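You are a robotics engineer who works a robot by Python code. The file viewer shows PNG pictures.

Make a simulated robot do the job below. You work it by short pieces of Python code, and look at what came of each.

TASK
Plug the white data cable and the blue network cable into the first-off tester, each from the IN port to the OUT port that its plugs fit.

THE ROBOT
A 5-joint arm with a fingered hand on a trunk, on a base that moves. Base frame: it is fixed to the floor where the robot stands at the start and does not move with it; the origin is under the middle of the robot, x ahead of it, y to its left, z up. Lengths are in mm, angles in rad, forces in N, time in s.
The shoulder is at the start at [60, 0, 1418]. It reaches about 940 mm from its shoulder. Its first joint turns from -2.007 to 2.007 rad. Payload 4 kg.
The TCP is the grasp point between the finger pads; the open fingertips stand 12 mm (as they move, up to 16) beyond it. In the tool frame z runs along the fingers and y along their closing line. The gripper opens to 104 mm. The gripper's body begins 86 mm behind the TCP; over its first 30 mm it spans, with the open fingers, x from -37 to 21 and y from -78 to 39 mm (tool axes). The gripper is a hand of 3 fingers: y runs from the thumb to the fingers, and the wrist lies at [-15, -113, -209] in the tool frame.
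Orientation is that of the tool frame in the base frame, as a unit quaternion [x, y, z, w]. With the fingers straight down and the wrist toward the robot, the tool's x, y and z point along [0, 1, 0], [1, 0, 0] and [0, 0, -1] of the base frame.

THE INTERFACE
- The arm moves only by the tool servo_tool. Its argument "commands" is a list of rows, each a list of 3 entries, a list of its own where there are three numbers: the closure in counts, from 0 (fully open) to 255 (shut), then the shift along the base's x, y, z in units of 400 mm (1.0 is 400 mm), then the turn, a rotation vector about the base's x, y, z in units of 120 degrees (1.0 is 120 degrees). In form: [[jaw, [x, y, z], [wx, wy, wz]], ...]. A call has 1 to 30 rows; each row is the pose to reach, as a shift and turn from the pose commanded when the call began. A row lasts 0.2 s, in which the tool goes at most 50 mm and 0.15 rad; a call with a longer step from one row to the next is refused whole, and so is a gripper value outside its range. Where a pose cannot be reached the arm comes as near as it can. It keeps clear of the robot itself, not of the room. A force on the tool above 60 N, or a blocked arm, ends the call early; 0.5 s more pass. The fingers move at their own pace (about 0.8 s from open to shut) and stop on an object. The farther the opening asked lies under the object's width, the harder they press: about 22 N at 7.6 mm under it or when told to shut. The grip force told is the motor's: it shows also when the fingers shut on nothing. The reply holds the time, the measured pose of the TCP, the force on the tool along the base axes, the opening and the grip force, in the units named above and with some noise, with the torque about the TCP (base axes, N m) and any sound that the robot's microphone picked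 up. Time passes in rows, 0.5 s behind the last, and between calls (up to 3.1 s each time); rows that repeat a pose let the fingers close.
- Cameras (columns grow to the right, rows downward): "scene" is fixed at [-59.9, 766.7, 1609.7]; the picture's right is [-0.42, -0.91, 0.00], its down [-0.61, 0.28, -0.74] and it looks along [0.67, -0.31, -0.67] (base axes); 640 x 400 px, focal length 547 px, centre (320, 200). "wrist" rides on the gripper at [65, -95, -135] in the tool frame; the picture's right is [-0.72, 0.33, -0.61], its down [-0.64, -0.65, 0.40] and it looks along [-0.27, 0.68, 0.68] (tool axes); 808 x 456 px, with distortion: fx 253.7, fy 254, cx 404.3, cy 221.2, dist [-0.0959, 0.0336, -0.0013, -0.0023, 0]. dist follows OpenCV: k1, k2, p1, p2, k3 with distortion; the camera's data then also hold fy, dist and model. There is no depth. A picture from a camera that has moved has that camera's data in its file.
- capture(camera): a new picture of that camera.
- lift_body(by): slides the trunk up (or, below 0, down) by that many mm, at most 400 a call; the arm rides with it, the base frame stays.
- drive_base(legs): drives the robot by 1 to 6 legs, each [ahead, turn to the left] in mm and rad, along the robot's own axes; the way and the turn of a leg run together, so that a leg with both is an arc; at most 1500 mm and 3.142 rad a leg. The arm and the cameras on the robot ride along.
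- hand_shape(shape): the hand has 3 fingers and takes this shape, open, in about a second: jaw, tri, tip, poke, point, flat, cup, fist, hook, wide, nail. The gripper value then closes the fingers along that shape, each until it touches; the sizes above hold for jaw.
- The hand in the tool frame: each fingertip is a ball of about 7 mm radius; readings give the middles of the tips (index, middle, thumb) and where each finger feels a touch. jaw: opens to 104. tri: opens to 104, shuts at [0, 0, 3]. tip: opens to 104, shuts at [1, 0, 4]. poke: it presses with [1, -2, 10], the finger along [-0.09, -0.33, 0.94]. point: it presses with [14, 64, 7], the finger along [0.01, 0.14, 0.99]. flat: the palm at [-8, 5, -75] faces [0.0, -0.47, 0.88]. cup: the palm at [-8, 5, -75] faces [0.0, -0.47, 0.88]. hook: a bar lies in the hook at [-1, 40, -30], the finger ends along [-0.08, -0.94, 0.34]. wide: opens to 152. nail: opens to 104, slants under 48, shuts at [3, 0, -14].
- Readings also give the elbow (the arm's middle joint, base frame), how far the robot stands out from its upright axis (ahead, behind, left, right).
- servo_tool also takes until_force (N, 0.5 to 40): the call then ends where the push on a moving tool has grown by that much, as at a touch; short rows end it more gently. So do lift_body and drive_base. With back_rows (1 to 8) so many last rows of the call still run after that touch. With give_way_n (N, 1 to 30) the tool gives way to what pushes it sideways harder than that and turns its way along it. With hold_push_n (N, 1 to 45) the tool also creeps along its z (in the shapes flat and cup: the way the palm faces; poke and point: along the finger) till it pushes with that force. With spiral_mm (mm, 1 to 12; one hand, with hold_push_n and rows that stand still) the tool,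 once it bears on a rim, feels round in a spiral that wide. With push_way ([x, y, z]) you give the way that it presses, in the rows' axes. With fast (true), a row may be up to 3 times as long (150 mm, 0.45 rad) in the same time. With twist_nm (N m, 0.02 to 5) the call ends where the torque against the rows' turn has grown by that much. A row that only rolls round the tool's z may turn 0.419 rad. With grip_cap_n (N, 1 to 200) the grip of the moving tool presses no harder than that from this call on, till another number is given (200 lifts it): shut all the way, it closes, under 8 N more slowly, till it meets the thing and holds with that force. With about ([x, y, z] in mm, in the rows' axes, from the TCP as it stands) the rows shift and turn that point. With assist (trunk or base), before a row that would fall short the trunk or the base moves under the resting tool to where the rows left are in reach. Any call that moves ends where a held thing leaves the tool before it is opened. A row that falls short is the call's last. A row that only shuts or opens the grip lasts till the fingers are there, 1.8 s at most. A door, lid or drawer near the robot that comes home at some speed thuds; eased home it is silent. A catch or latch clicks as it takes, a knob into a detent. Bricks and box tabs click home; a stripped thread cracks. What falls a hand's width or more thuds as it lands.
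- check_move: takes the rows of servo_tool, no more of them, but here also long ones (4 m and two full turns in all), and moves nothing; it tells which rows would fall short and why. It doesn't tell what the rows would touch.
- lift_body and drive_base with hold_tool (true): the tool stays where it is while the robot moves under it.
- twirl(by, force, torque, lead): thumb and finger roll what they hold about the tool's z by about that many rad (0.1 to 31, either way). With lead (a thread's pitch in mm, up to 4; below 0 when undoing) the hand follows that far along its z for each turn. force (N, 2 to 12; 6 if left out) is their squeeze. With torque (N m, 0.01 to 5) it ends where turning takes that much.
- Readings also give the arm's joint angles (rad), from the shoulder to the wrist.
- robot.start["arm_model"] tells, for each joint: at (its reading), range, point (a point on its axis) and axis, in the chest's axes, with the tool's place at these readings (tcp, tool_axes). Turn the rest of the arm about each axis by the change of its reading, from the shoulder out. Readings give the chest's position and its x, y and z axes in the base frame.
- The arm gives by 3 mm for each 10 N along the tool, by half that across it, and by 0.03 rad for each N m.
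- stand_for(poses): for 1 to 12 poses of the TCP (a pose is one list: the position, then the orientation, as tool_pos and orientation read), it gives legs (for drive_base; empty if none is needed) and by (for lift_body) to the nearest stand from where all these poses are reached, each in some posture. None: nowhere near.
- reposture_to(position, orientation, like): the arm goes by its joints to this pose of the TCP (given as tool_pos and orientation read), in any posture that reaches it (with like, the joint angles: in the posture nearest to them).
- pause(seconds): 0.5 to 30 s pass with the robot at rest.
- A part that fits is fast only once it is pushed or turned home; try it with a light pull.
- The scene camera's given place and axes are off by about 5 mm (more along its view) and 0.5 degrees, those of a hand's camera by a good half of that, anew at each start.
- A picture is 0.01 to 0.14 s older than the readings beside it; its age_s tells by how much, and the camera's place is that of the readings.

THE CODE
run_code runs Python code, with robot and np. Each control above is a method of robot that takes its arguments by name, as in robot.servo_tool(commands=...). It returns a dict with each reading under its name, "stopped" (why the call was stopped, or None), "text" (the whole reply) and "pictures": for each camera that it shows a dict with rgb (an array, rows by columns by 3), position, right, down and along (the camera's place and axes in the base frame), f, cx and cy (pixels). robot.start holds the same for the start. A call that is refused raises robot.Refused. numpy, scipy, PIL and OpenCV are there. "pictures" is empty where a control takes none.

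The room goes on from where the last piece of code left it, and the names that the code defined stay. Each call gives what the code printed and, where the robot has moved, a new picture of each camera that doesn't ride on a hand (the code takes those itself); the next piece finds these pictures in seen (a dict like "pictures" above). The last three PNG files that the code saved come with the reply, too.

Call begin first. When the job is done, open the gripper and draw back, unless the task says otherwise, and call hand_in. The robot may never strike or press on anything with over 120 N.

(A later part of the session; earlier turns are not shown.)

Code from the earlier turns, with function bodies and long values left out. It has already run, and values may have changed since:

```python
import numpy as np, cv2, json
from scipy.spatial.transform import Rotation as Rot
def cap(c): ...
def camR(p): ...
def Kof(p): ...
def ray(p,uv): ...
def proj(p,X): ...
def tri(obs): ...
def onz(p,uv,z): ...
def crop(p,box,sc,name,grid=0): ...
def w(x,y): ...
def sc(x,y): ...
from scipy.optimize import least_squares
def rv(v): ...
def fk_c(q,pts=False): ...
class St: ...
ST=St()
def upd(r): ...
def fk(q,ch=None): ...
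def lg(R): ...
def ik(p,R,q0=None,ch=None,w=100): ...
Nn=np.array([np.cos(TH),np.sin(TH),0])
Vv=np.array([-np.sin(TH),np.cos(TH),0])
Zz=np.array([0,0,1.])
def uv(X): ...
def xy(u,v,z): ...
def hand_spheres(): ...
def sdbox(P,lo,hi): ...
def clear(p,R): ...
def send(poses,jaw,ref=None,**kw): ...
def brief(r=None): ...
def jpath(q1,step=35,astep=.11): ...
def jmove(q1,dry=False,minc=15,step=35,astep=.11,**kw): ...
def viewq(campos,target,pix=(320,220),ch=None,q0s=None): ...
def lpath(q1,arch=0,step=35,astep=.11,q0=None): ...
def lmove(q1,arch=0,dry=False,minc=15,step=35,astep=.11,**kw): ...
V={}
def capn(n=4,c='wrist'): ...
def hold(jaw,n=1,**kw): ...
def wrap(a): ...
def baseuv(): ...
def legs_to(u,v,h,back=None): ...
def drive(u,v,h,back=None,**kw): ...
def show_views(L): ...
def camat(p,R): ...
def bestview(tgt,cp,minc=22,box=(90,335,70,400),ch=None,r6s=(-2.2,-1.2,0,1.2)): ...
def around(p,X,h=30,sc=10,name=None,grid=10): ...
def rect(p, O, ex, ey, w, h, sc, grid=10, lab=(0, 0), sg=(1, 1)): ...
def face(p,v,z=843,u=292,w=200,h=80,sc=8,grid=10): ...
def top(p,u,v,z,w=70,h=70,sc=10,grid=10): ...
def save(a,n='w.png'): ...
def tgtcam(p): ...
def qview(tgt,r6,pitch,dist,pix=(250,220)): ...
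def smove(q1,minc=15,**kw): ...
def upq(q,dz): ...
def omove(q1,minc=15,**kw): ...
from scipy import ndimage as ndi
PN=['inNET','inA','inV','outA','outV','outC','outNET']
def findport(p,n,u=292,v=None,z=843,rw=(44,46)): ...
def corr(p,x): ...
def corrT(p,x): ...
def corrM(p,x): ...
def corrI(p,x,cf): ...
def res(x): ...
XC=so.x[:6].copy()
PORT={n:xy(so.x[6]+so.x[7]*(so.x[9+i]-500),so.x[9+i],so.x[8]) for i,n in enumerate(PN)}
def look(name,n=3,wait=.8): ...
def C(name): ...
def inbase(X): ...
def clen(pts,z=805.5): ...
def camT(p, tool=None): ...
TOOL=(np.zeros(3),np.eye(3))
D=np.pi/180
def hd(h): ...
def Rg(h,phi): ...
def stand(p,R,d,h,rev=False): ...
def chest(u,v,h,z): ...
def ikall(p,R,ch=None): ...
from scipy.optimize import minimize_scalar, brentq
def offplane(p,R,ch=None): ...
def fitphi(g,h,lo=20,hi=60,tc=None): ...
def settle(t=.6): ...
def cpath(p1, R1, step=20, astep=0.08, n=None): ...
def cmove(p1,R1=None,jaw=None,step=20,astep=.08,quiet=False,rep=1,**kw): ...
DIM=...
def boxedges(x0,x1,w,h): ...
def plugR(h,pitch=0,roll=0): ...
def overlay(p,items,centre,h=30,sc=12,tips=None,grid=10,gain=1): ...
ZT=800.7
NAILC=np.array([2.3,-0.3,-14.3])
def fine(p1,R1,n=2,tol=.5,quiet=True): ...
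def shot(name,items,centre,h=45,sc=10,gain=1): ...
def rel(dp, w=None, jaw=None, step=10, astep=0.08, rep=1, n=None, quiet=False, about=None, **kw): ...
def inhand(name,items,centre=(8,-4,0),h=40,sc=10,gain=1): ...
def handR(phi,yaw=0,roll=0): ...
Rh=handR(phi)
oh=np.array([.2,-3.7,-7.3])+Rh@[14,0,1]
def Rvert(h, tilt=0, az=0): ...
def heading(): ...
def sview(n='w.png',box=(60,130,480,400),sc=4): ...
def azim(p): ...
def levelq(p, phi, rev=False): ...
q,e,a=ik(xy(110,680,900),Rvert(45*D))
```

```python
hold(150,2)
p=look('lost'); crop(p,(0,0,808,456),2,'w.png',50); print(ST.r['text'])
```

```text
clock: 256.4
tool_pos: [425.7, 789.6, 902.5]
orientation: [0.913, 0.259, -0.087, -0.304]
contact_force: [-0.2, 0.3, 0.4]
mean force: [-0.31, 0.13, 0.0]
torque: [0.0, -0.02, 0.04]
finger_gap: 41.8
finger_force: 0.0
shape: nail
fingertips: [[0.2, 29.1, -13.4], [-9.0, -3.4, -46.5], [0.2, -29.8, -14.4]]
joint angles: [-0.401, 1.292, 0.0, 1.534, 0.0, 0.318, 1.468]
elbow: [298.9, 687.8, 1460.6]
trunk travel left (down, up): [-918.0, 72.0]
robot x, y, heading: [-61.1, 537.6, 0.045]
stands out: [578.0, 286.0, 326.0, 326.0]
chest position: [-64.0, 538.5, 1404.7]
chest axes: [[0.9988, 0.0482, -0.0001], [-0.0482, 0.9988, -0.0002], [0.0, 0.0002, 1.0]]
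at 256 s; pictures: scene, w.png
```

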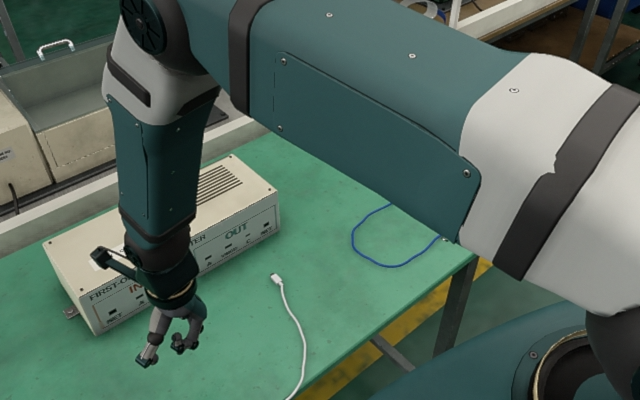

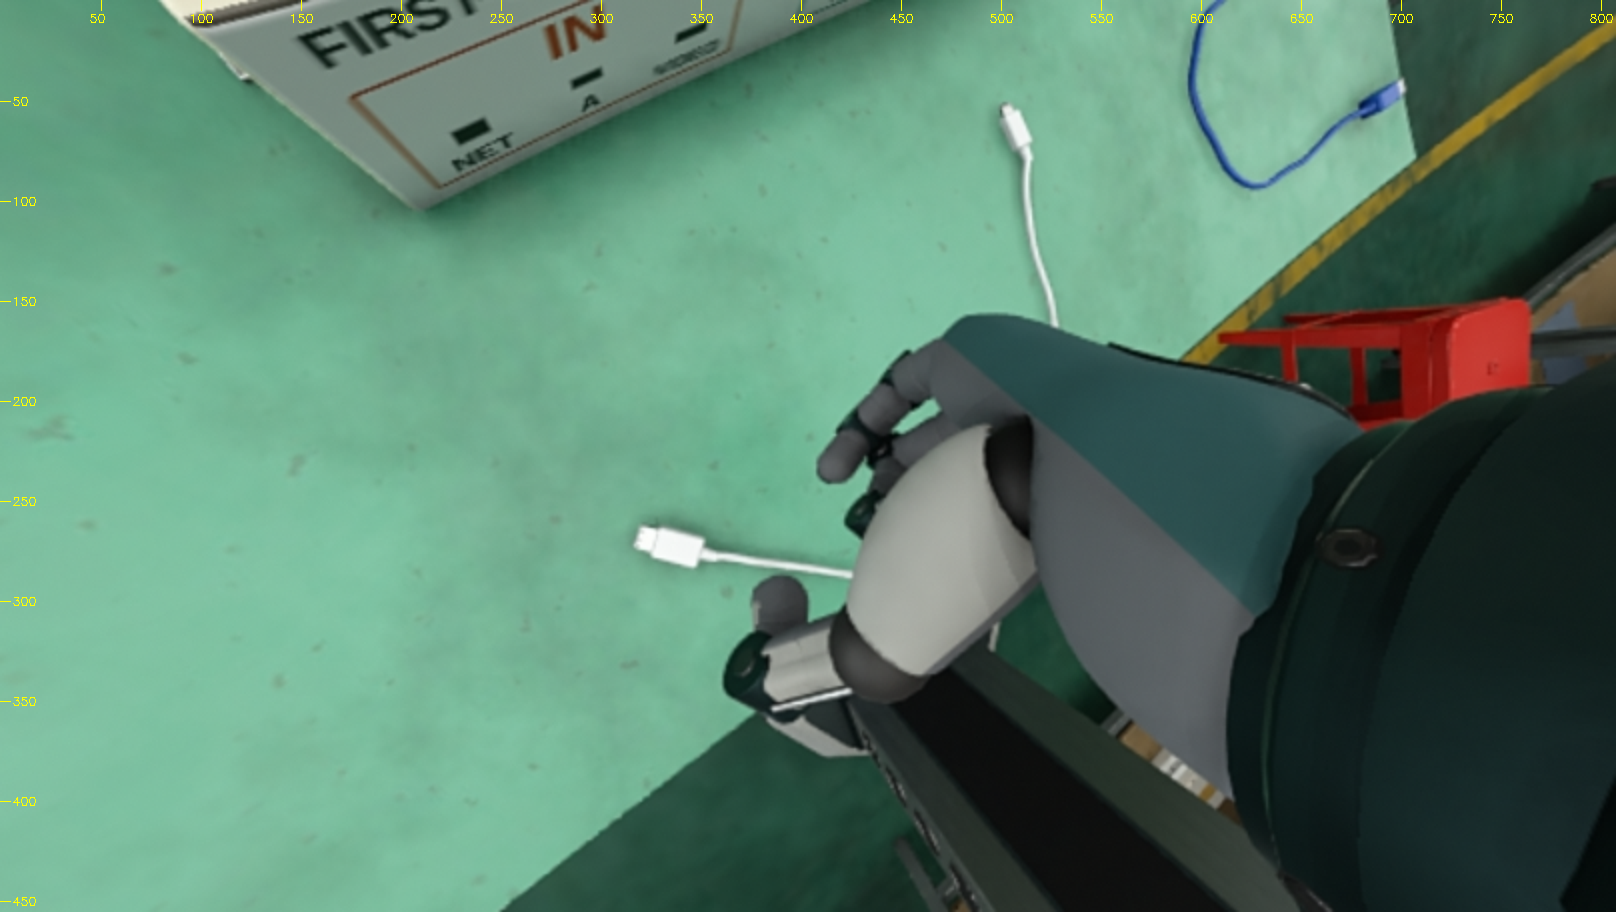

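```python
p=C('lost'); print(uv(onz(p,(326,271),808)),uv(onz(p,(351,276),808)),uv(onz(p,(504,56),807)),uv(onz(p,(511,73),807)))
q,e,a=ik(xy(110,600,1200),Rvert(45*D,20*D,0)); print(q,e,a); lmove(q)
upd(robot.lift_body(by=-200)); brief(); print(ST.cp)
drive(-450,1200,0,back=True)
```

```text
[116.079 719.36  808.   ] [ 96.951 702.612 808.   ] [209.499 409.374 807.   ] [187.931 410.893 807.   ]
[-0.258  0.423  2.154  0.216  1.3  ] 0.08225686584128505 0.011434877282101196
rows 9 min clear [107.879 139.719] err 0.0
t 258.7 p [442.8, 726.1, 1198.7] uvz [ 111.61   603.352 1198.7  ] F [0.8, -0.5, 0.4] T [-0.02, -0.01, -0.01] gap 41.8 gf 0.0 q [-0.264  0.426  2.154  0.209  1.302] stopped None
   > joints allow a turn about the tool's z of: [0.0, 0.0]
t 261.7 p [441.8, 725.1, 999.9] uvz [110.377 602.659 999.9  ] F [0.1, -0.4, 0.3] T [0.01, -0.01, 0.0] gap 41.8 gf 0.1 q [-0.264  0.428  2.155  0.206  1.302] stopped None
[ -63.7  539.  1206.4]
legs [[0.0, -1.3030424567809078], [-642.8128822002184, 0.0], [0.0, 1.5310424567809076]]
t 272.1 p [177.2, 1445.5, 998.8] uvz [  49.812 1367.721  998.8  ] F [0.4, 0.3, 0.4] T [-0.01, -0.02, -0.02] gap 41.8 gf 0.1 q [-0.265  0.431  2.154  0.206  1.306] stopped None
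base [-459.891 1187.369    0.034] [563.0, 286.0, 326.0, 326.0]
at 272 s; pictures: scene
```

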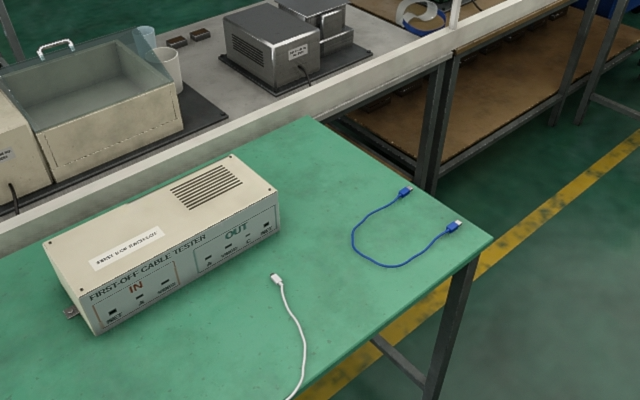

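```python
r=upd(robot.drive_base(legs=[[105,0]])); print(baseuv())
upd(robot.lift_body(by=-40))
q,h,e,a=levelq(xy(150,690,930),35*D); print(q,h/D,e,a); lmove(q,arch=30)
p=look('a1'); crop(p,(0,0,808,456),2,'w.png',50)
def relocal(p,names=PN):
    out=[]
    for n in names:
        P=uv(PORT[n]); b=findport(p,n,u=P[0],v=P[1],z=P[2])
        if b is not None and b[3]<.15: out.append((n,proj(p,b[0])[0],uv(b[0])-P))
    return out
for o in relocal(p): print(o)
```

```text
[-356.211 1190.116    0.036]
[ 0.936  0.828  1.734 -0.279  0.861] 1.0687951154942614 9.54568489294062e-05 8.566366527483691e-06
rows 20 min clear [132.391 140.35 ] err 0.0
t 279.5 p [460.0, 820.7, 930.2] uvz [153.679 689.811 930.2  ] F [0.4, 0.3, 1.0] T [0.0, 0.0, 0.0] gap 41.8 gf 0.0 q [ 0.93   0.829  1.726 -0.269  0.864] stopped None
   > joints allow a turn about the tool's z of: [0.0, 0.0]
('inNET', array([268.831, 262.723]), array([-0.   ,  1.65 ,  1.708]))
('inA', array([296.843, 231.595]), array([0.   , 2.334, 2.005]))
('inV', array([319.928, 206.177]), array([-0.   ,  2.72 ,  2.384]))
('outA', array([352.31 , 171.125]), array([0.   , 3.383, 2.915]))
('outV', array([365.018, 157.63 ]), array([0.   , 4.016, 3.002]))
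at 280 s; pictures: scene, w.png
```

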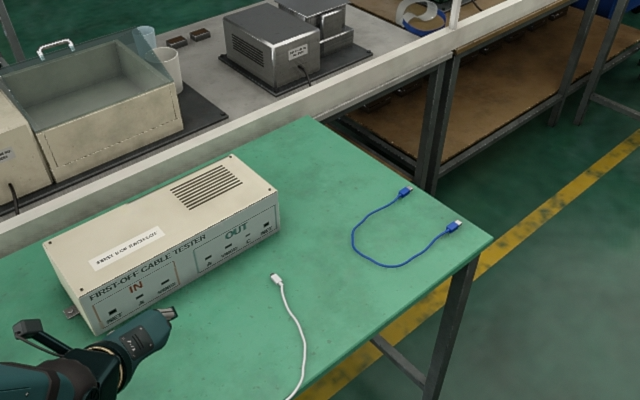

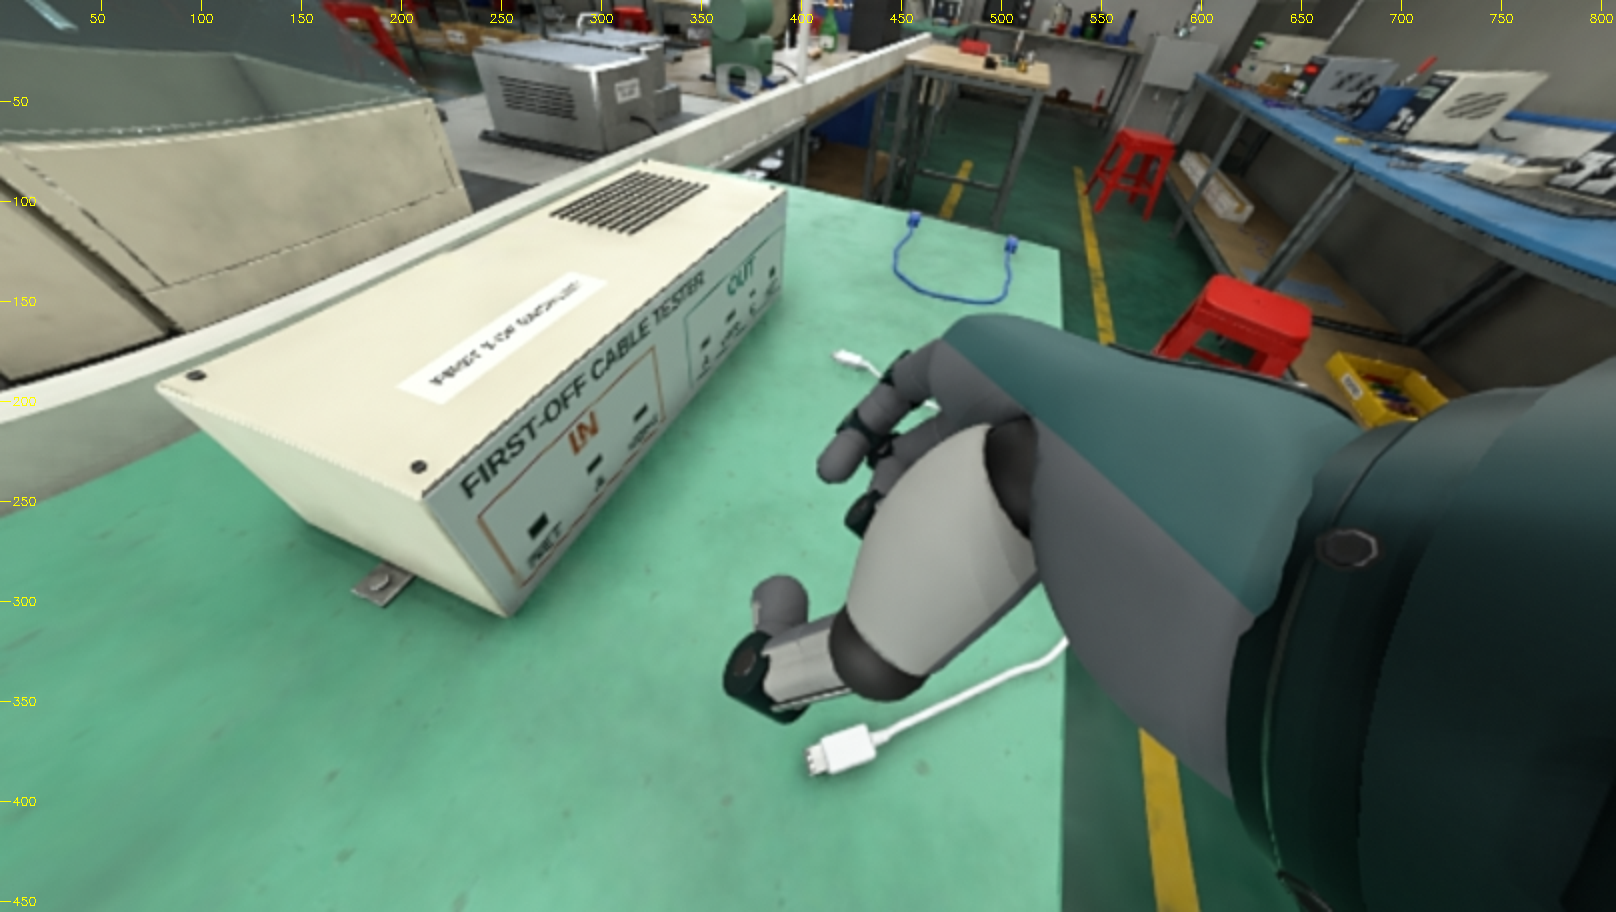

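```python
def avgcam(p):
    a=corr(p,XC); b=camT(p); c=dict(a); c['position']=(np.array(a['position'])+b['position'])/2
    R=Rot.from_matrix([camR(a),camR(b)]).mean().as_matrix(); c.update(right=R[:,0],down=R[:,1],along=R[:,2]); return c
def fittop(p,kind,u,v,h,show=True):
    # fit the body's top face in a picture rectified to its height; returns front-face centre (u,v) and heading
    d=DIM[kind]; z=ZT+d['H']; S=8; Wd=64
    c0=np.array([u,v])-d['L']/2*np.array([np.cos(h),np.sin(h)])
    a=top(p,c0[0],c0[1],z,Wd,Wd,S,0).astype(float); r,g,b=a[...,0],a[...,1],a[...,2]
    if kind=='N': f=np.clip((b-np.maximum(g,r)-10)/50,0,1)*np.clip((b-90)/50,0,1)
    else:
        top_=np.percentile(np.minimum(r,b),98); f=np.clip((np.minimum(r,b)/top_-.68)/.2,0,1)
    xs=(np.arange(Wd*S)+.5)/S-Wd/2; UU=c0[0]-xs[:,None]+0*xs[None,:]; VV=c0[1]-xs[None,:]+0*xs[:,None]
    sl=(slice(None,None,2),)*2; f2,U2,V2=f[sl],UU[sl],VV[sl]
    def model(x):
        du,dv=U2-x[0],V2-x[1]; al=du*np.cos(x[2])+dv*np.sin(x[2]); la=-du*np.sin(x[2])+dv*np.cos(x[2])
        sg=lambda t:1/(1+np.exp(np.clip(-t/.3,-30,30)))
        m=sg(d['L']/2-.3-abs(al))*sg(d['W']/2-.4-abs(la))
        wt=1-sg(al-d['L']/2+.5)*sg(d['w']/2+1.5-abs(la)); wt*=1-sg(-al-d['L']/2+.5)*sg(5-abs(la))
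        return m,wt
    def fr(x):
        m,wt=model(x); return ((m-f2)*(.25+.75*wt)).ravel()
    best=None
    cy,cx=ndi.center_of_mass(ndi.binary_opening(f>.6,np.ones((S*7,S*7)))) if ndi.binary_opening(f>.6,np.ones((S*7,S*7))).any() else (Wd*S/2,Wd*S/2)
    for x0 in ([c0[0],c0[1],h],[UU[int(cy),0],VV[0,int(cx)],h]):
        so=least_squares(fr,x0,x_scale=[1,1,.1])
        if best is None or so.cost<best.cost: best=so
    x=best.x; o=xy(x[0],x[1],ZT+d['H']/2)+d['L']/2*hd(x[2])
    print('fit',kind,uv(o),x[2]/D)
    return o,x[2]
p=avgcam(V['a1']); oA,hA=fittop(p,'A',114,718,41*D); a=overlay(p,[('A',oA,plugR(hA))],oA-8*hd(hA),32,11)
p=C('lost'); o2,h2=fittop(p,'A',114,718,41*D); b=overlay(p,[('A',o2,plugR(h2))],o2-8*hd(h2),32,11)
save(np.hstack([a,b]))
```

```text
fit A [114.752 717.111 804.7  ] 38.57307828192384
fit A [115.18  717.568 804.7  ] 38.12236983663661
at 280 s; pictures: w.png
```

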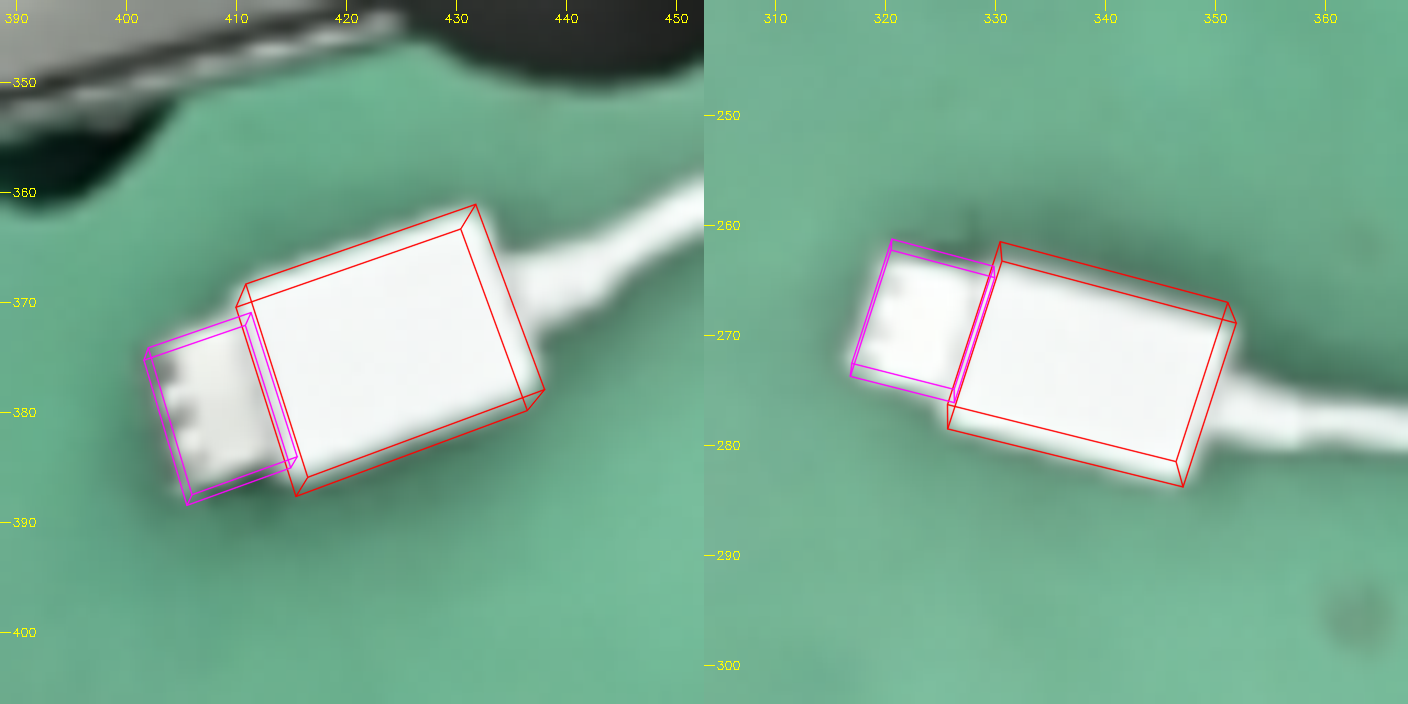

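```python
oA=(oA+o2)/2; hA=38.4*D
gA=oA-11*hd(hA)+Zz*4
phi=fitphi(gA,hA,-30,50,tc=NAILC); print(phi/D); RA=Rg(hA,phi); pA=gA-RA@NAILC
hold(188,2)
q,e,a=ikall(pA+Zz*40,RA); print(q,e,a); lmove(q,minc=5); fine(pA+Zz*8,RA)
r=rel(-Zz*14,step=1,until_force=3)
p=avgcam(look('v0') and V['v0']); print([uv(ST.p+ST.R@t) for t in ST.r['fingertips']]); brief()
o2,h2=fittop(p,'A',*uv(oA)[:2],hA)
save(overlay(p,[('A',o2,plugR(h2))],gA,45,10))
```

```text
-0.18344759104807287
[ 0.939  0.967  1.636 -0.107 -0.005] 0.0005853024690148709 6.3850428623312e-05
rows 9 min clear [ 38.902 129.993] err 0.0
t 283.7 p [405.3, 825.3, 830.3] uvz [102.245 708.989 830.3  ] F [-1.1, 0.8, -0.8] T [-0.02, 0.0, 0.01] gap 27.3 gf 0.1 q [ 0.941  0.972  1.641 -0.113 -0.009] stopped None
   > joints allow a turn about the tool's z of: [0.0, 0.0]
t 284.6 p [407.9, 825.9, 802.5] uvz [104.911 708.866 802.5  ] F [0.0, -0.1, -0.4] T [0.0, -0.01, 0.01] gap 27.3 gf 0.0 q [ 0.941  1.044  1.6   -0.147 -0.003] stopped None
   > mean force: [0.19, -0.22, 0.21]
   > joints allow a turn about the tool's z of: [0.0, 0.0]
   err [0.217 0.051 0.093] ang deg (u,v,z) [ 0.091 -0.031 -0.041]
t 288.0 p [407.7, 824.8, 793.1] uvz [104.422 707.86  793.1  ] F [0.5, -0.2, 1.5] T [-0.03, -0.05, 0.0] gap 26.9 gf 0.1 q [ 0.941  1.066  1.587 -0.157 -0.003] stopped stopped in row 14: the force on the tool changed by as much as was asked; the commanded pose now lies on the row's line, as far along as the tool got
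   > touch: [[6.1, 17.5, -6.8], -, -]
   > joints allow a turn about the tool's z of: [0.0, 0.0]
   > stopped in row 14: the force on the tool changed by as much as was asked; the commanded pose now lies on the row's line, as far along as the tool got
[array([118.368, 693.076, 807.613]), array([ 94.841, 705.864, 840.12 ]), array([ 92.974, 725.649, 808.476])]
t 288.8 p [407.6, 824.9, 793.1] uvz [104.352 707.984 793.1  ] F [-0.5, 0.1, 1.8] T [-0.01, -0.03, -0.05] gap 26.9 gf 0.1 q [ 0.941  1.066  1.587 -0.157 -0.003] stopped None
   > mean force: [0.27, -0.47, 2.01]
   > touch: [[6.2, 17.4, -7.6], -, -]
fit A [115.734 720.967 804.7  ] 44.97579178928179
at 289 s; pictures: scene, w.png
```

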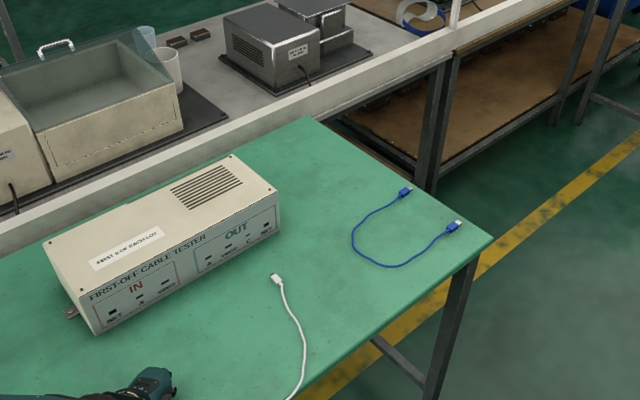

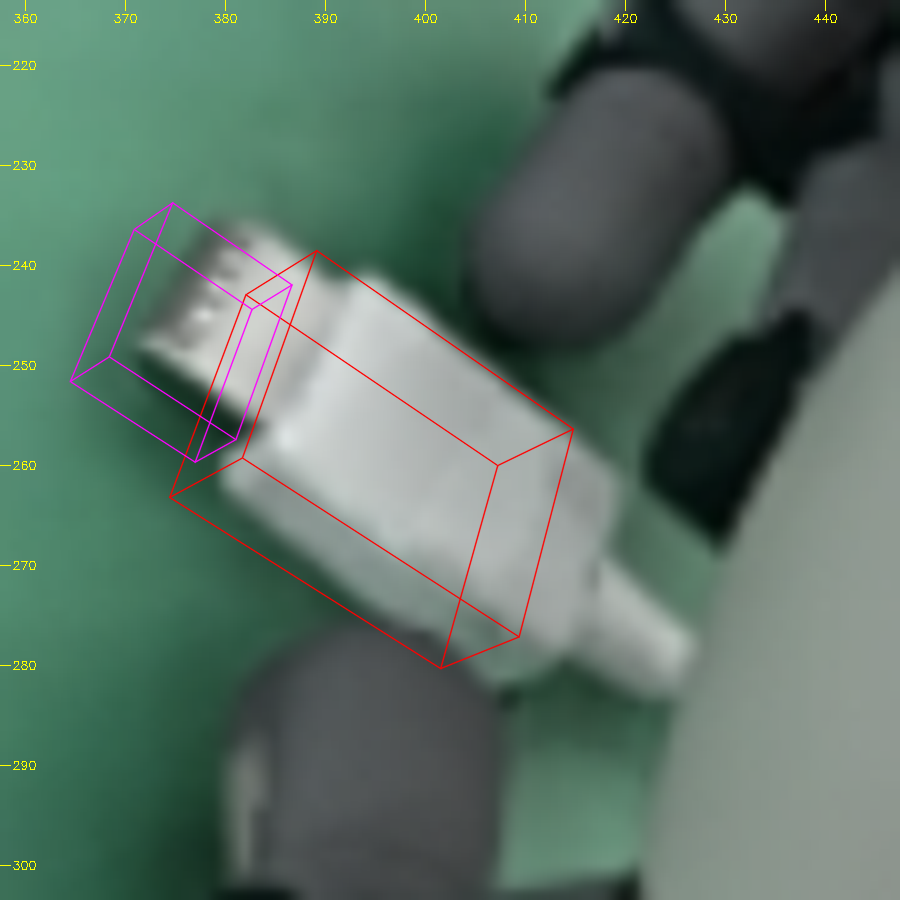

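```python
r=hold(255,4,grip_cap_n=5,hold_push_n=3); brief(); print(r['fingertips'])
Rh=handR(0); oh=np.array([13,-2,-11.])
a=inhand('v1',[('A',oh,Rh)],centre=(3,-2,-10),h=38)
hold(255,2,grip_cap_n=10); brief()
rel(Zz*8,step=4); print(ST.r['fingertips'])
b=inhand('v2',[('A',oh,Rh)],centre=(3,-2,-10),h=38); save(np.hstack([a,b])); brief()
```

```text
t 290.9 p [407.4, 824.8, 792.7] uvz [104.133 707.941 792.7  ] F [-1.5, -0.8, 3.5] T [-0.03, -0.05, -0.04] gap 12.0 gf 5.1 q [ 0.941  1.068  1.587 -0.161 -0.003] stopped None
   > mean force: [-0.98, -0.43, 3.12]
   > touch: [[2.8, 10.8, -9.9], -, [3.3, -9.0, -13.9]]
   > joints allow a turn about the tool's z of: [0.0, 0.0]
[[2.9, 11.6, -13.9], [-9.2, -3.0, -57.0], [3.5, -14.4, -15.7]]
t 292.4 p [408.1, 825.1, 793.0] uvz [104.888 708.041 793.   ] F [0.4, -0.4, 3.3] T [0.0, -0.04, -0.01] gap 11.3 gf 10.5 q [ 0.941  1.068  1.587 -0.159 -0.003] stopped None
   > mean force: [-0.17, -0.31, 3.49]
   > touch: [[2.3, 8.1, -10.6], -, [3.0, -8.8, -14.2]]
   > joints allow a turn about the tool's z of: [0.0, 0.0]
t 293.3 p [408.0, 825.0, 799.3] uvz [104.764 707.972 799.3  ] F [0.2, -0.7, -0.1] T [0.02, -0.01, -0.01] gap 10.4 gf 9.7 q [ 0.941  1.052  1.593 -0.148 -0.003] stopped None
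   > touch: [[2.4, 7.0, -11.5], -, [2.9, -8.8, -14.1]]
   > joints allow a turn about the tool's z of: [0.0, 0.0]
[[2.7, 12.0, -13.0], [-9.1, -2.5, -58.2], [3.0, -14.8, -15.5]]
t 294.1 p [408.0, 825.0, 799.4] uvz [104.764 707.972 799.4  ] F [0.0, 0.1, -0.8] T [0.0, 0.0, -0.02] gap 10.4 gf 10.0 q [ 0.941  1.052  1.595 -0.148 -0.003] stopped None
   > mean force: [-0.21, -0.02, -0.21]
   > touch: [[1.9, 6.8, -12.3], -, [2.9, -9.4, -13.3]]
at 294 s; pictures: scene, w.png
```

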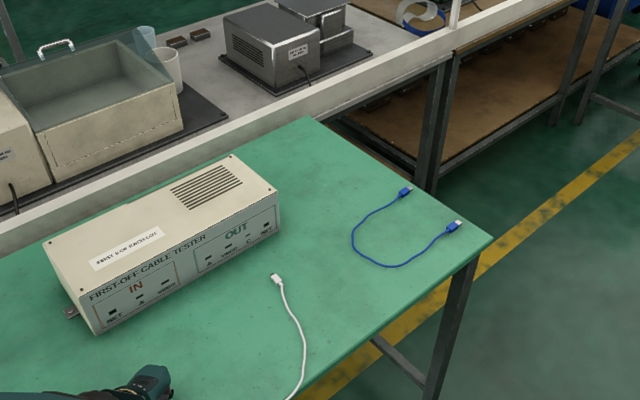

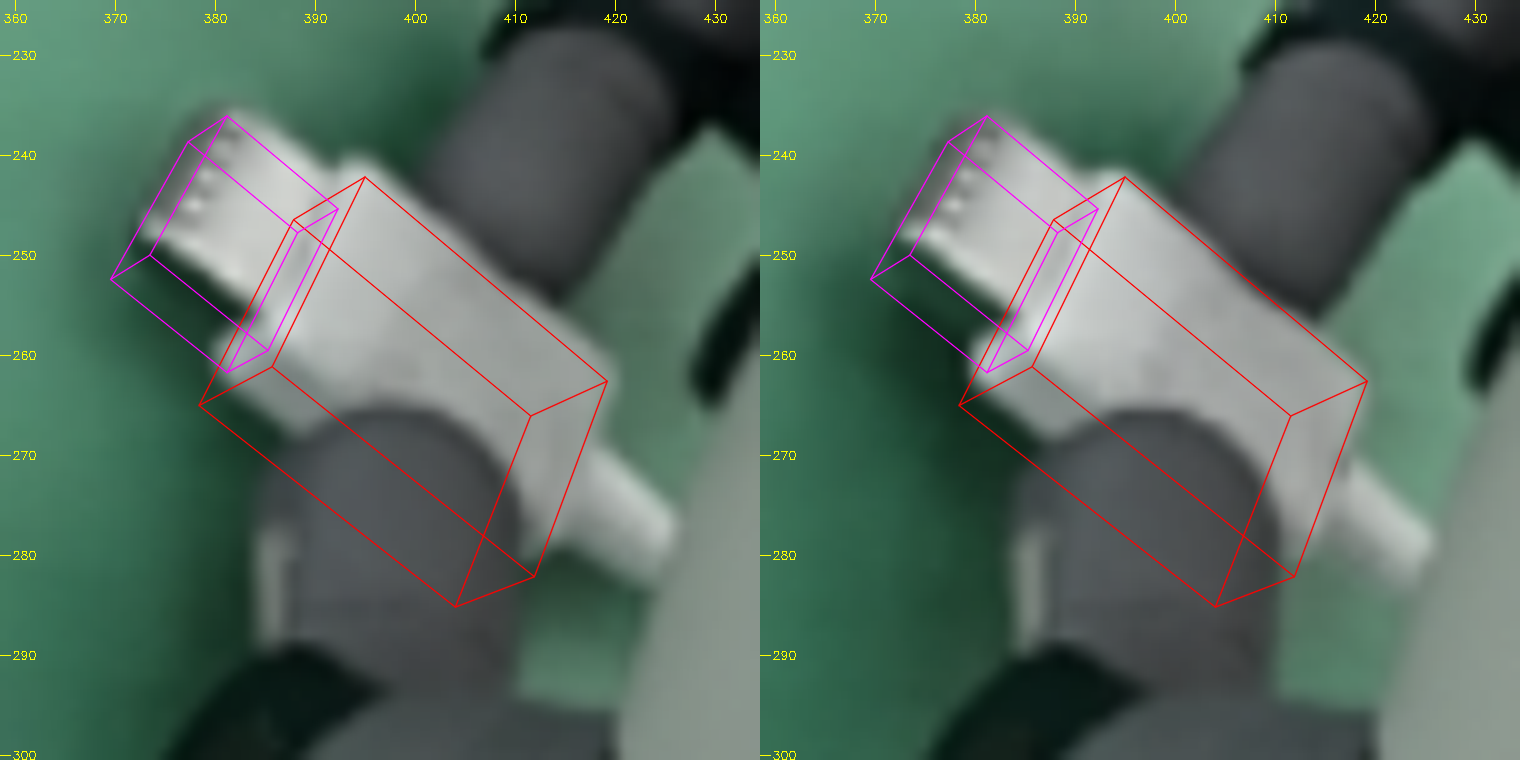

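```python
ims=[]
for c in (15,22):
    r=hold(255,3,grip_cap_n=c); brief(); ims.append(inhand('v3',[('A',oh,Rh)],centre=(3,-2,-10),h=33,sc=8)); print(ST.r['finger_force'],ST.r['fingertips'])
settle(8); brief(); ims.append(inhand('v4',[('A',oh,Rh)],centre=(3,-2,-10),h=33,sc=8))
save(np.hstack(ims))
```

```text
t 294.8 p [408.0, 825.0, 799.4] uvz [104.764 707.972 799.4  ] F [-0.1, -0.9, 1.2] T [-0.02, -0.01, -0.02] gap 10.0 gf 14.6 q [ 0.941  1.052  1.595 -0.148 -0.003] stopped None
   > mean force: [-0.21, 0.11, 0.01]
   > touch: [[2.0, 6.5, -12.4], -, [3.2, -9.0, -16.1]]
   > joints allow a turn about the tool's z of: [0.0, 0.0]
14.4 [[2.7, 12.0, -13.0], [-9.1, -2.5, -58.2], [3.0, -14.8, -15.5]]
t 296.3 p [408.0, 825.0, 799.4] uvz [104.764 707.972 799.4  ] F [-0.9, 0.2, -0.1] T [-0.01, -0.01, -0.01] gap 9.3 gf 21.6 q [ 0.941  1.052  1.595 -0.148 -0.003] stopped None
   > mean force: [-0.24, -0.23, -0.38]
   > touch: [[1.3, 6.9, -11.0], -, [2.8, -9.5, -15.3]]
   > joints allow a turn about the tool's z of: [0.0, 0.0]
22.1 [[2.8, 10.8, -12.8], [-9.1, -2.5, -58.2], [4.3, -14.2, -15.0]]
t 305.1 p [408.0, 825.0, 799.4] uvz [104.764 707.972 799.4  ] F [-0.4, 0.0, -0.3] T [-0.01, -0.01, 0.0] gap 9.5 gf 21.7 q [ 0.941  1.052  1.595 -0.148 -0.003] stopped None
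   > mean force: [-0.04, 0.05, -0.02]
   > touch: [[0.8, 6.3, -10.9], -, [4.4, -9.2, -14.2]]
at 306 s; pictures: scene, w.png
```

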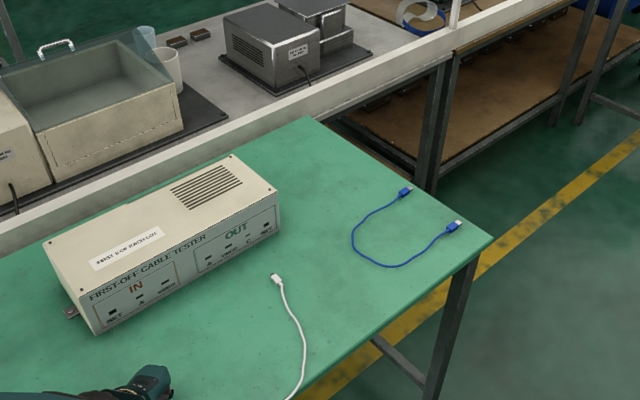

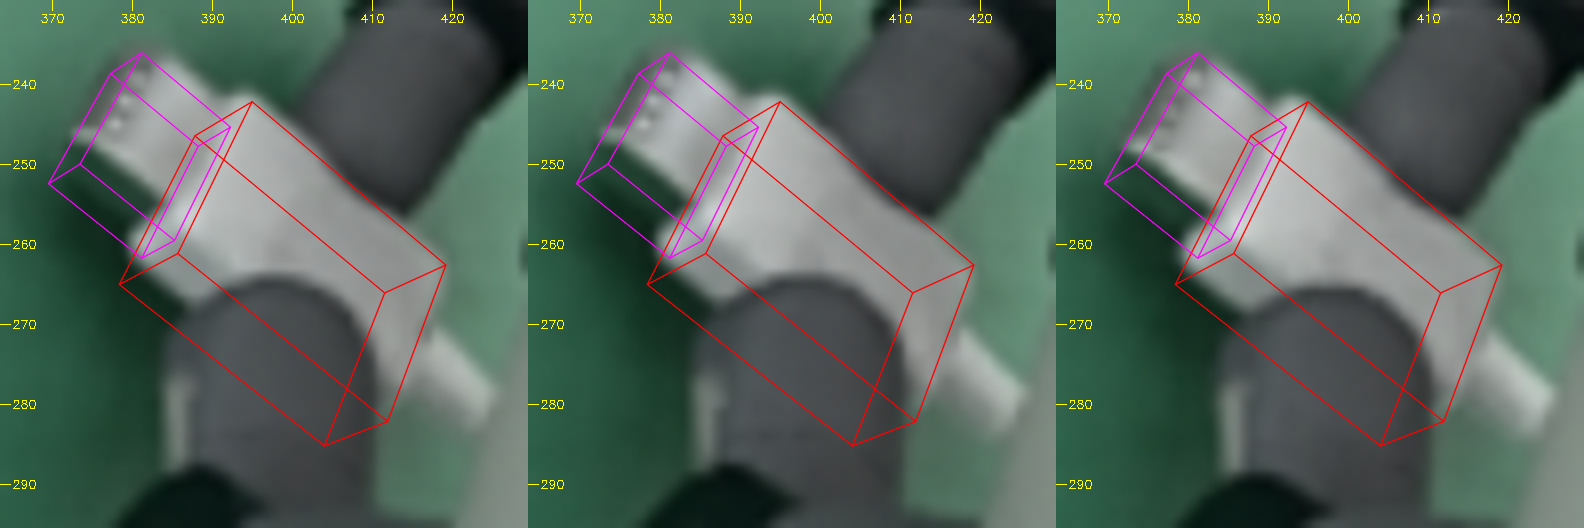

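```python
def levelpose(P,phi,pc):
    # reachable level pose with tool point pc at P (model coordinates)
    def f(h): R=Rg(h,phi); return offplane(P-R@pc,R)
    h0=azim(P)+np.arctan2(.6,.8*np.sin(phi)); h=brentq(f,h0-.6,h0+.6); R=Rg(h,phi); return P-R@pc,R,h
def curphi(): return np.arcsin(fk(ST.q)[1][2,0])
def pivot(phi1,dP,pc,n=15,**kw):
    pf,Rf=fk(ST.q); P0=pf+Rf@pc; f0=curphi(); ps=[]; q=ST.q
    for i in range(1,n+1):
        p,R,h=levelpose(P0+np.array(dP)*i/n,f0+(phi1-f0)*i/n,pc); q,e,a=ik(p,R,q); assert e<1; ps.append(fk(q))
    r=send(ps+[ps[-1]],ST.jaw,ref=(pf,Rf),**kw); brief(); print('   phi',curphi()/D,'heading',h/D,'pinch',uv(ST.p+ST.R@pc)); return r
PC=np.array([2.5,-1.2,-12.7])
hold(255,1,grip_cap_n=6)
rel(Nn*70-Vv*35,step=8)
r=rel(-Zz*9,step=1,until_force=1.5); print(uv(ST.p+ST.R@PC))
rel(Zz*1,quiet=True)
pivot(22*D,Zz*1.5,PC,n=11,until_force=4)
Rh=handR(22*D); oh=PC+Rh@[11,0,-1]
save(inhand('v5',[('A',oh,Rh)],centre=(3,-2,-10),h=38))
```

```text
t 309.1 p [484.5, 810.6, 799.9] uvz [174.549 673.479 799.9  ] F [1.1, -0.6, -1.0] T [-0.03, -0.01, 0.05] gap 10.0 gf 5.9 q [0.894 1.194 1.253 0.049 0.031] stopped None
   > touch: [[2.6, 6.1, -12.4], -, [3.1, -10.5, -13.5]]
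   > joints allow a turn about the tool's z of: [0.0, 0.0]
t 311.3 p [483.7, 808.8, 793.6] uvz [173.293 671.962 793.6  ] F [-0.2, 0.3, 1.6] T [-0.01, -0.01, 0.0] gap 10.0 gf 6.4 q [0.894 1.21  1.239 0.047 0.031] stopped stopped in row 8: the force on the tool changed by as much as was asked; the commanded pose now lies on the row's line, as far along as the tool got
   > touch: [[1.6, 5.6, -11.5], -, [2.2, -9.7, -12.5]]
   > joints allow a turn about the tool's z of: [0.0, 0.0]
   > stopped in row 8: the force on the tool changed by as much as was asked; the commanded pose now lies on the row's line, as far along as the tool got
[174.24  674.322 806.348]
t 314.3 p [487.1, 815.0, 796.4] uvz [178.239 677.015 796.4  ] F [0.2, -0.5, -0.1] T [0.0, 0.05, 0.02] gap 9.9 gf 6.2 q [ 0.911  1.189  1.365 -0.15   0.593] stopped None
   > touch: [[2.5, 6.2, -11.6], -, [2.9, -10.3, -14.5]]
   > joints allow a turn about the tool's z of: [0.0, 0.0]
   phi 22.069376402345775 heading 13.320497040672098 pinch [175.554 677.614 809.105]
at 315 s; pictures: scene, w.png
```

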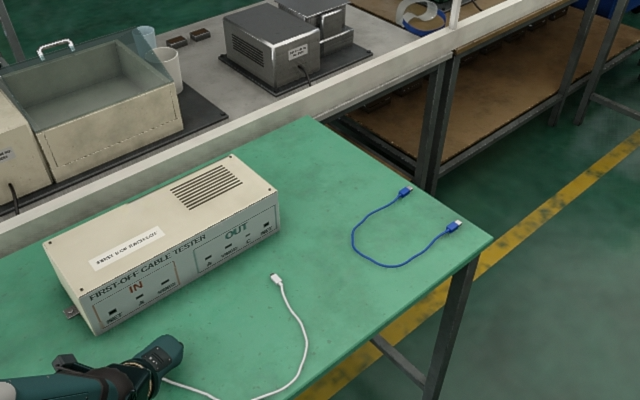

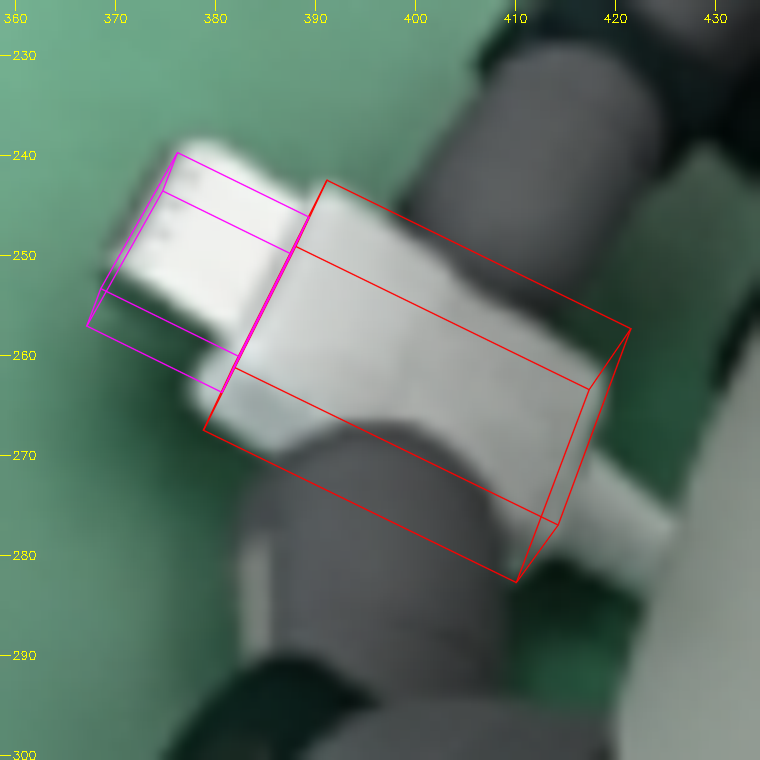

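```python
pivot(48*D,Zz*1.5,PC,n=13,until_force=4)
r=rel(-Zz*5,step=.7,until_force=2); print(uv(ST.p+ST.R@PC))
ims=[]
look('v6')
for f in (30,38,46):
    Rh=handR(f*D); oh=PC+Rh@[12,0,-1.5]
    ims.append(overlay(camT(V['v6'],TOOL),[('A',oh,Rh)],np.array([5,-2,-8.]),33,8))
save(np.hstack(ims)); brief()
```

```text
t 318.2 p [491.9, 813.1, 800.6] uvz [182.349 673.892 800.6  ] F [-0.9, -0.8, 0.1] T [-0.02, 0.02, 0.0] gap 9.8 gf 6.3 q [ 0.916  1.243  1.496 -0.606  1.075] stopped None
   > touch: [[2.7, 6.1, -11.9], -, [3.2, -9.5, -13.8]]
   > joints allow a turn about the tool's z of: [0.0, 0.0]
   phi 48.0878952303812 heading -5.080248720872891 pinch [174.704 675.814 810.936]
t 320.6 p [492.5, 812.5, 796.7] uvz [182.765 673.152 796.7  ] F [1.0, 0.1, 0.9] T [-0.06, 0.04, 0.02] gap 9.8 gf 5.8 q [ 0.916  1.255  1.485 -0.607  1.073] stopped stopped in row 9: the force on the tool changed by as much as was asked; the commanded pose now lies on the row's line, as far along as the tool got
   > touch: [[1.7, 6.3, -11.7], -, [2.7, -10.2, -14.1]]
   > joints allow a turn about the tool's z of: [0.0, 0.0]
   > stopped in row 9: the force on the tool changed by as much as was asked; the commanded pose now lies on the row's line, as far along as the tool got
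[175.12  675.075 807.036]
t 321.4 p [492.5, 812.6, 796.7] uvz [182.792 673.248 796.7  ] F [-0.2, 0.2, 1.8] T [-0.03, -0.01, 0.01] gap 9.8 gf 5.7 q [ 0.916  1.255  1.485 -0.607  1.073] stopped None
   > mean force: [0.41, 0.14, 1.09]
   > touch: [[2.1, 6.4, -11.5], -, [2.7, -9.7, -13.9]]
at 321 s; pictures: scene, w.png
```

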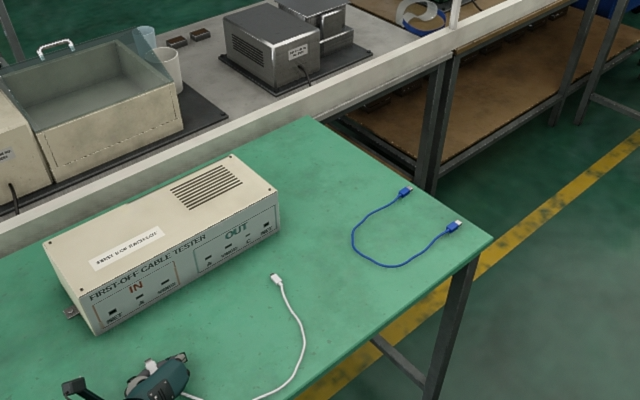

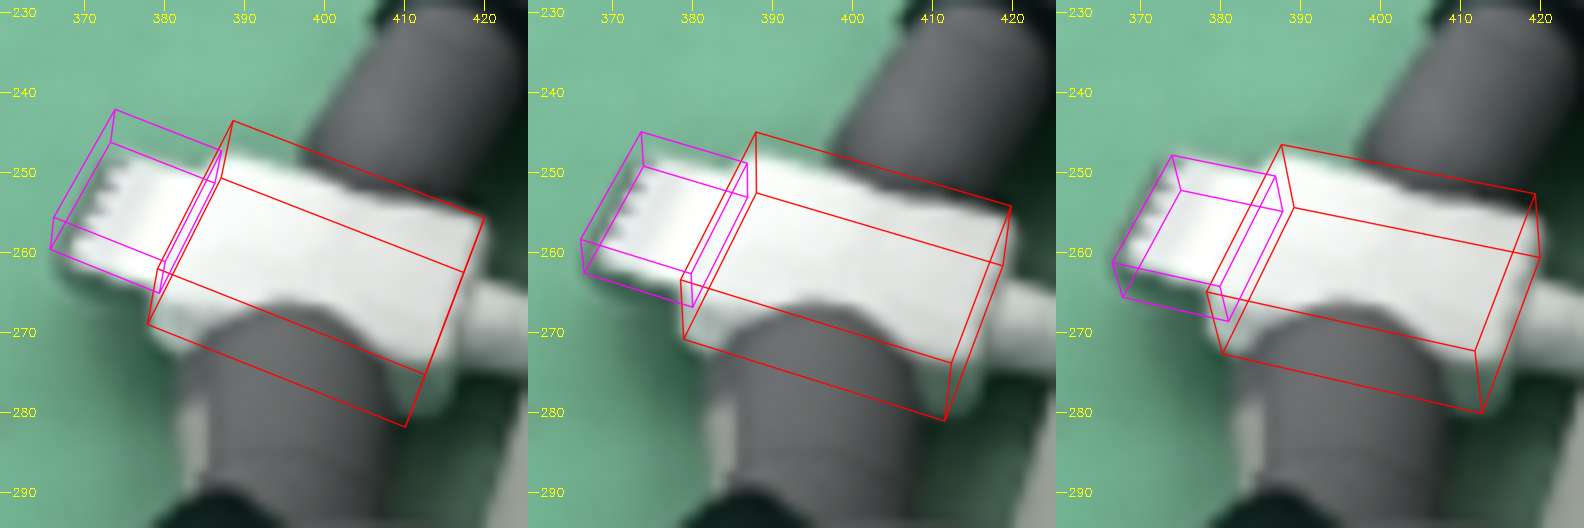

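```python
hold(255,2,grip_cap_n=200); brief()
PHI=43*D; Rh=handR(PHI); oh=PC+Rh@[12,0,-2.2]
TIP=oh+Rh@[9.5,0,0]
rel(Zz*30,step=6,quiet=True)
tgt=PORT['inA']+Nn*1.0-Nn*15
pf,Rf=fk(ST.q); pivot(PHI,tgt-(pf+Rf@TIP),TIP,n=14)
p=look('i1'); pt=camT(V['i1']); tp,tR=pt['tool']
print('tip',uv(tp+tR@TIP),'port',uv(PORT['inA']))
save(overlay(pt,[('A',tp+tR@oh,tR@Rh),('port','inA'),('port','inNET'),('port','inV')],tp+tR@TIP+Nn*5,55,10))
for o in relocal(pt): print(o)
brief()
```

```text
t 322.1 p [492.6, 812.5, 796.8] uvz [182.861 673.125 796.8  ] F [-0.1, -0.8, 0.6] T [-0.01, 0.0, 0.02] gap 9.3 gf 21.6 q [ 0.916  1.255  1.485 -0.607  1.073] stopped None
   > mean force: [0.25, 0.4, 1.15]
   > touch: [[0.8, 6.7, -10.0], -, [2.6, -10.1, -10.1]]
   > joints allow a turn about the tool's z of: [0.0, 0.0]
t 326.8 p [585.6, 790.8, 832.6] uvz [266.566 627.154 832.6  ] F [1.2, 1.5, 0.7] T [-0.02, -0.01, -0.02] gap 9.0 gf 21.9 q [ 0.869  1.34   1.045 -0.195  1.004] stopped None
   > touch: [[3.0, 7.2, -9.4], -, [2.7, -8.5, -10.9]]
   > joints allow a turn about the tool's z of: [0.0, 0.0]
   phi 43.39125658110977 heading -0.008577238541882064 pinch [281.182 628.233 841.494]
tip [281.197 627.917 841.094] port [297.161 628.166 841.484]
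('inNET', array([310.169, 322.167]), array([ 0.   ,  1.068, -4.958]))
('inA', array([350.685, 255.611]), array([ 0.   , -0.135, -5.159]))
('inV', array([378.938, 209.434]), array([ 0.   , -1.907, -5.258]))
t 327.6 p [585.7, 790.5, 832.2] uvz [266.582 626.838 832.2  ] F [0.7, 0.1, 0.0] T [-0.01, 0.01, -0.01] gap 8.7 gf 21.7 q [ 0.869  1.342  1.044 -0.194  1.004] stopped None
   > mean force: [-0.05, 0.04, 0.08]
   > touch: [[3.7, 6.9, -11.2], -, [3.2, -8.9, -13.3]]
at 328 s; pictures: scene, w.png
```

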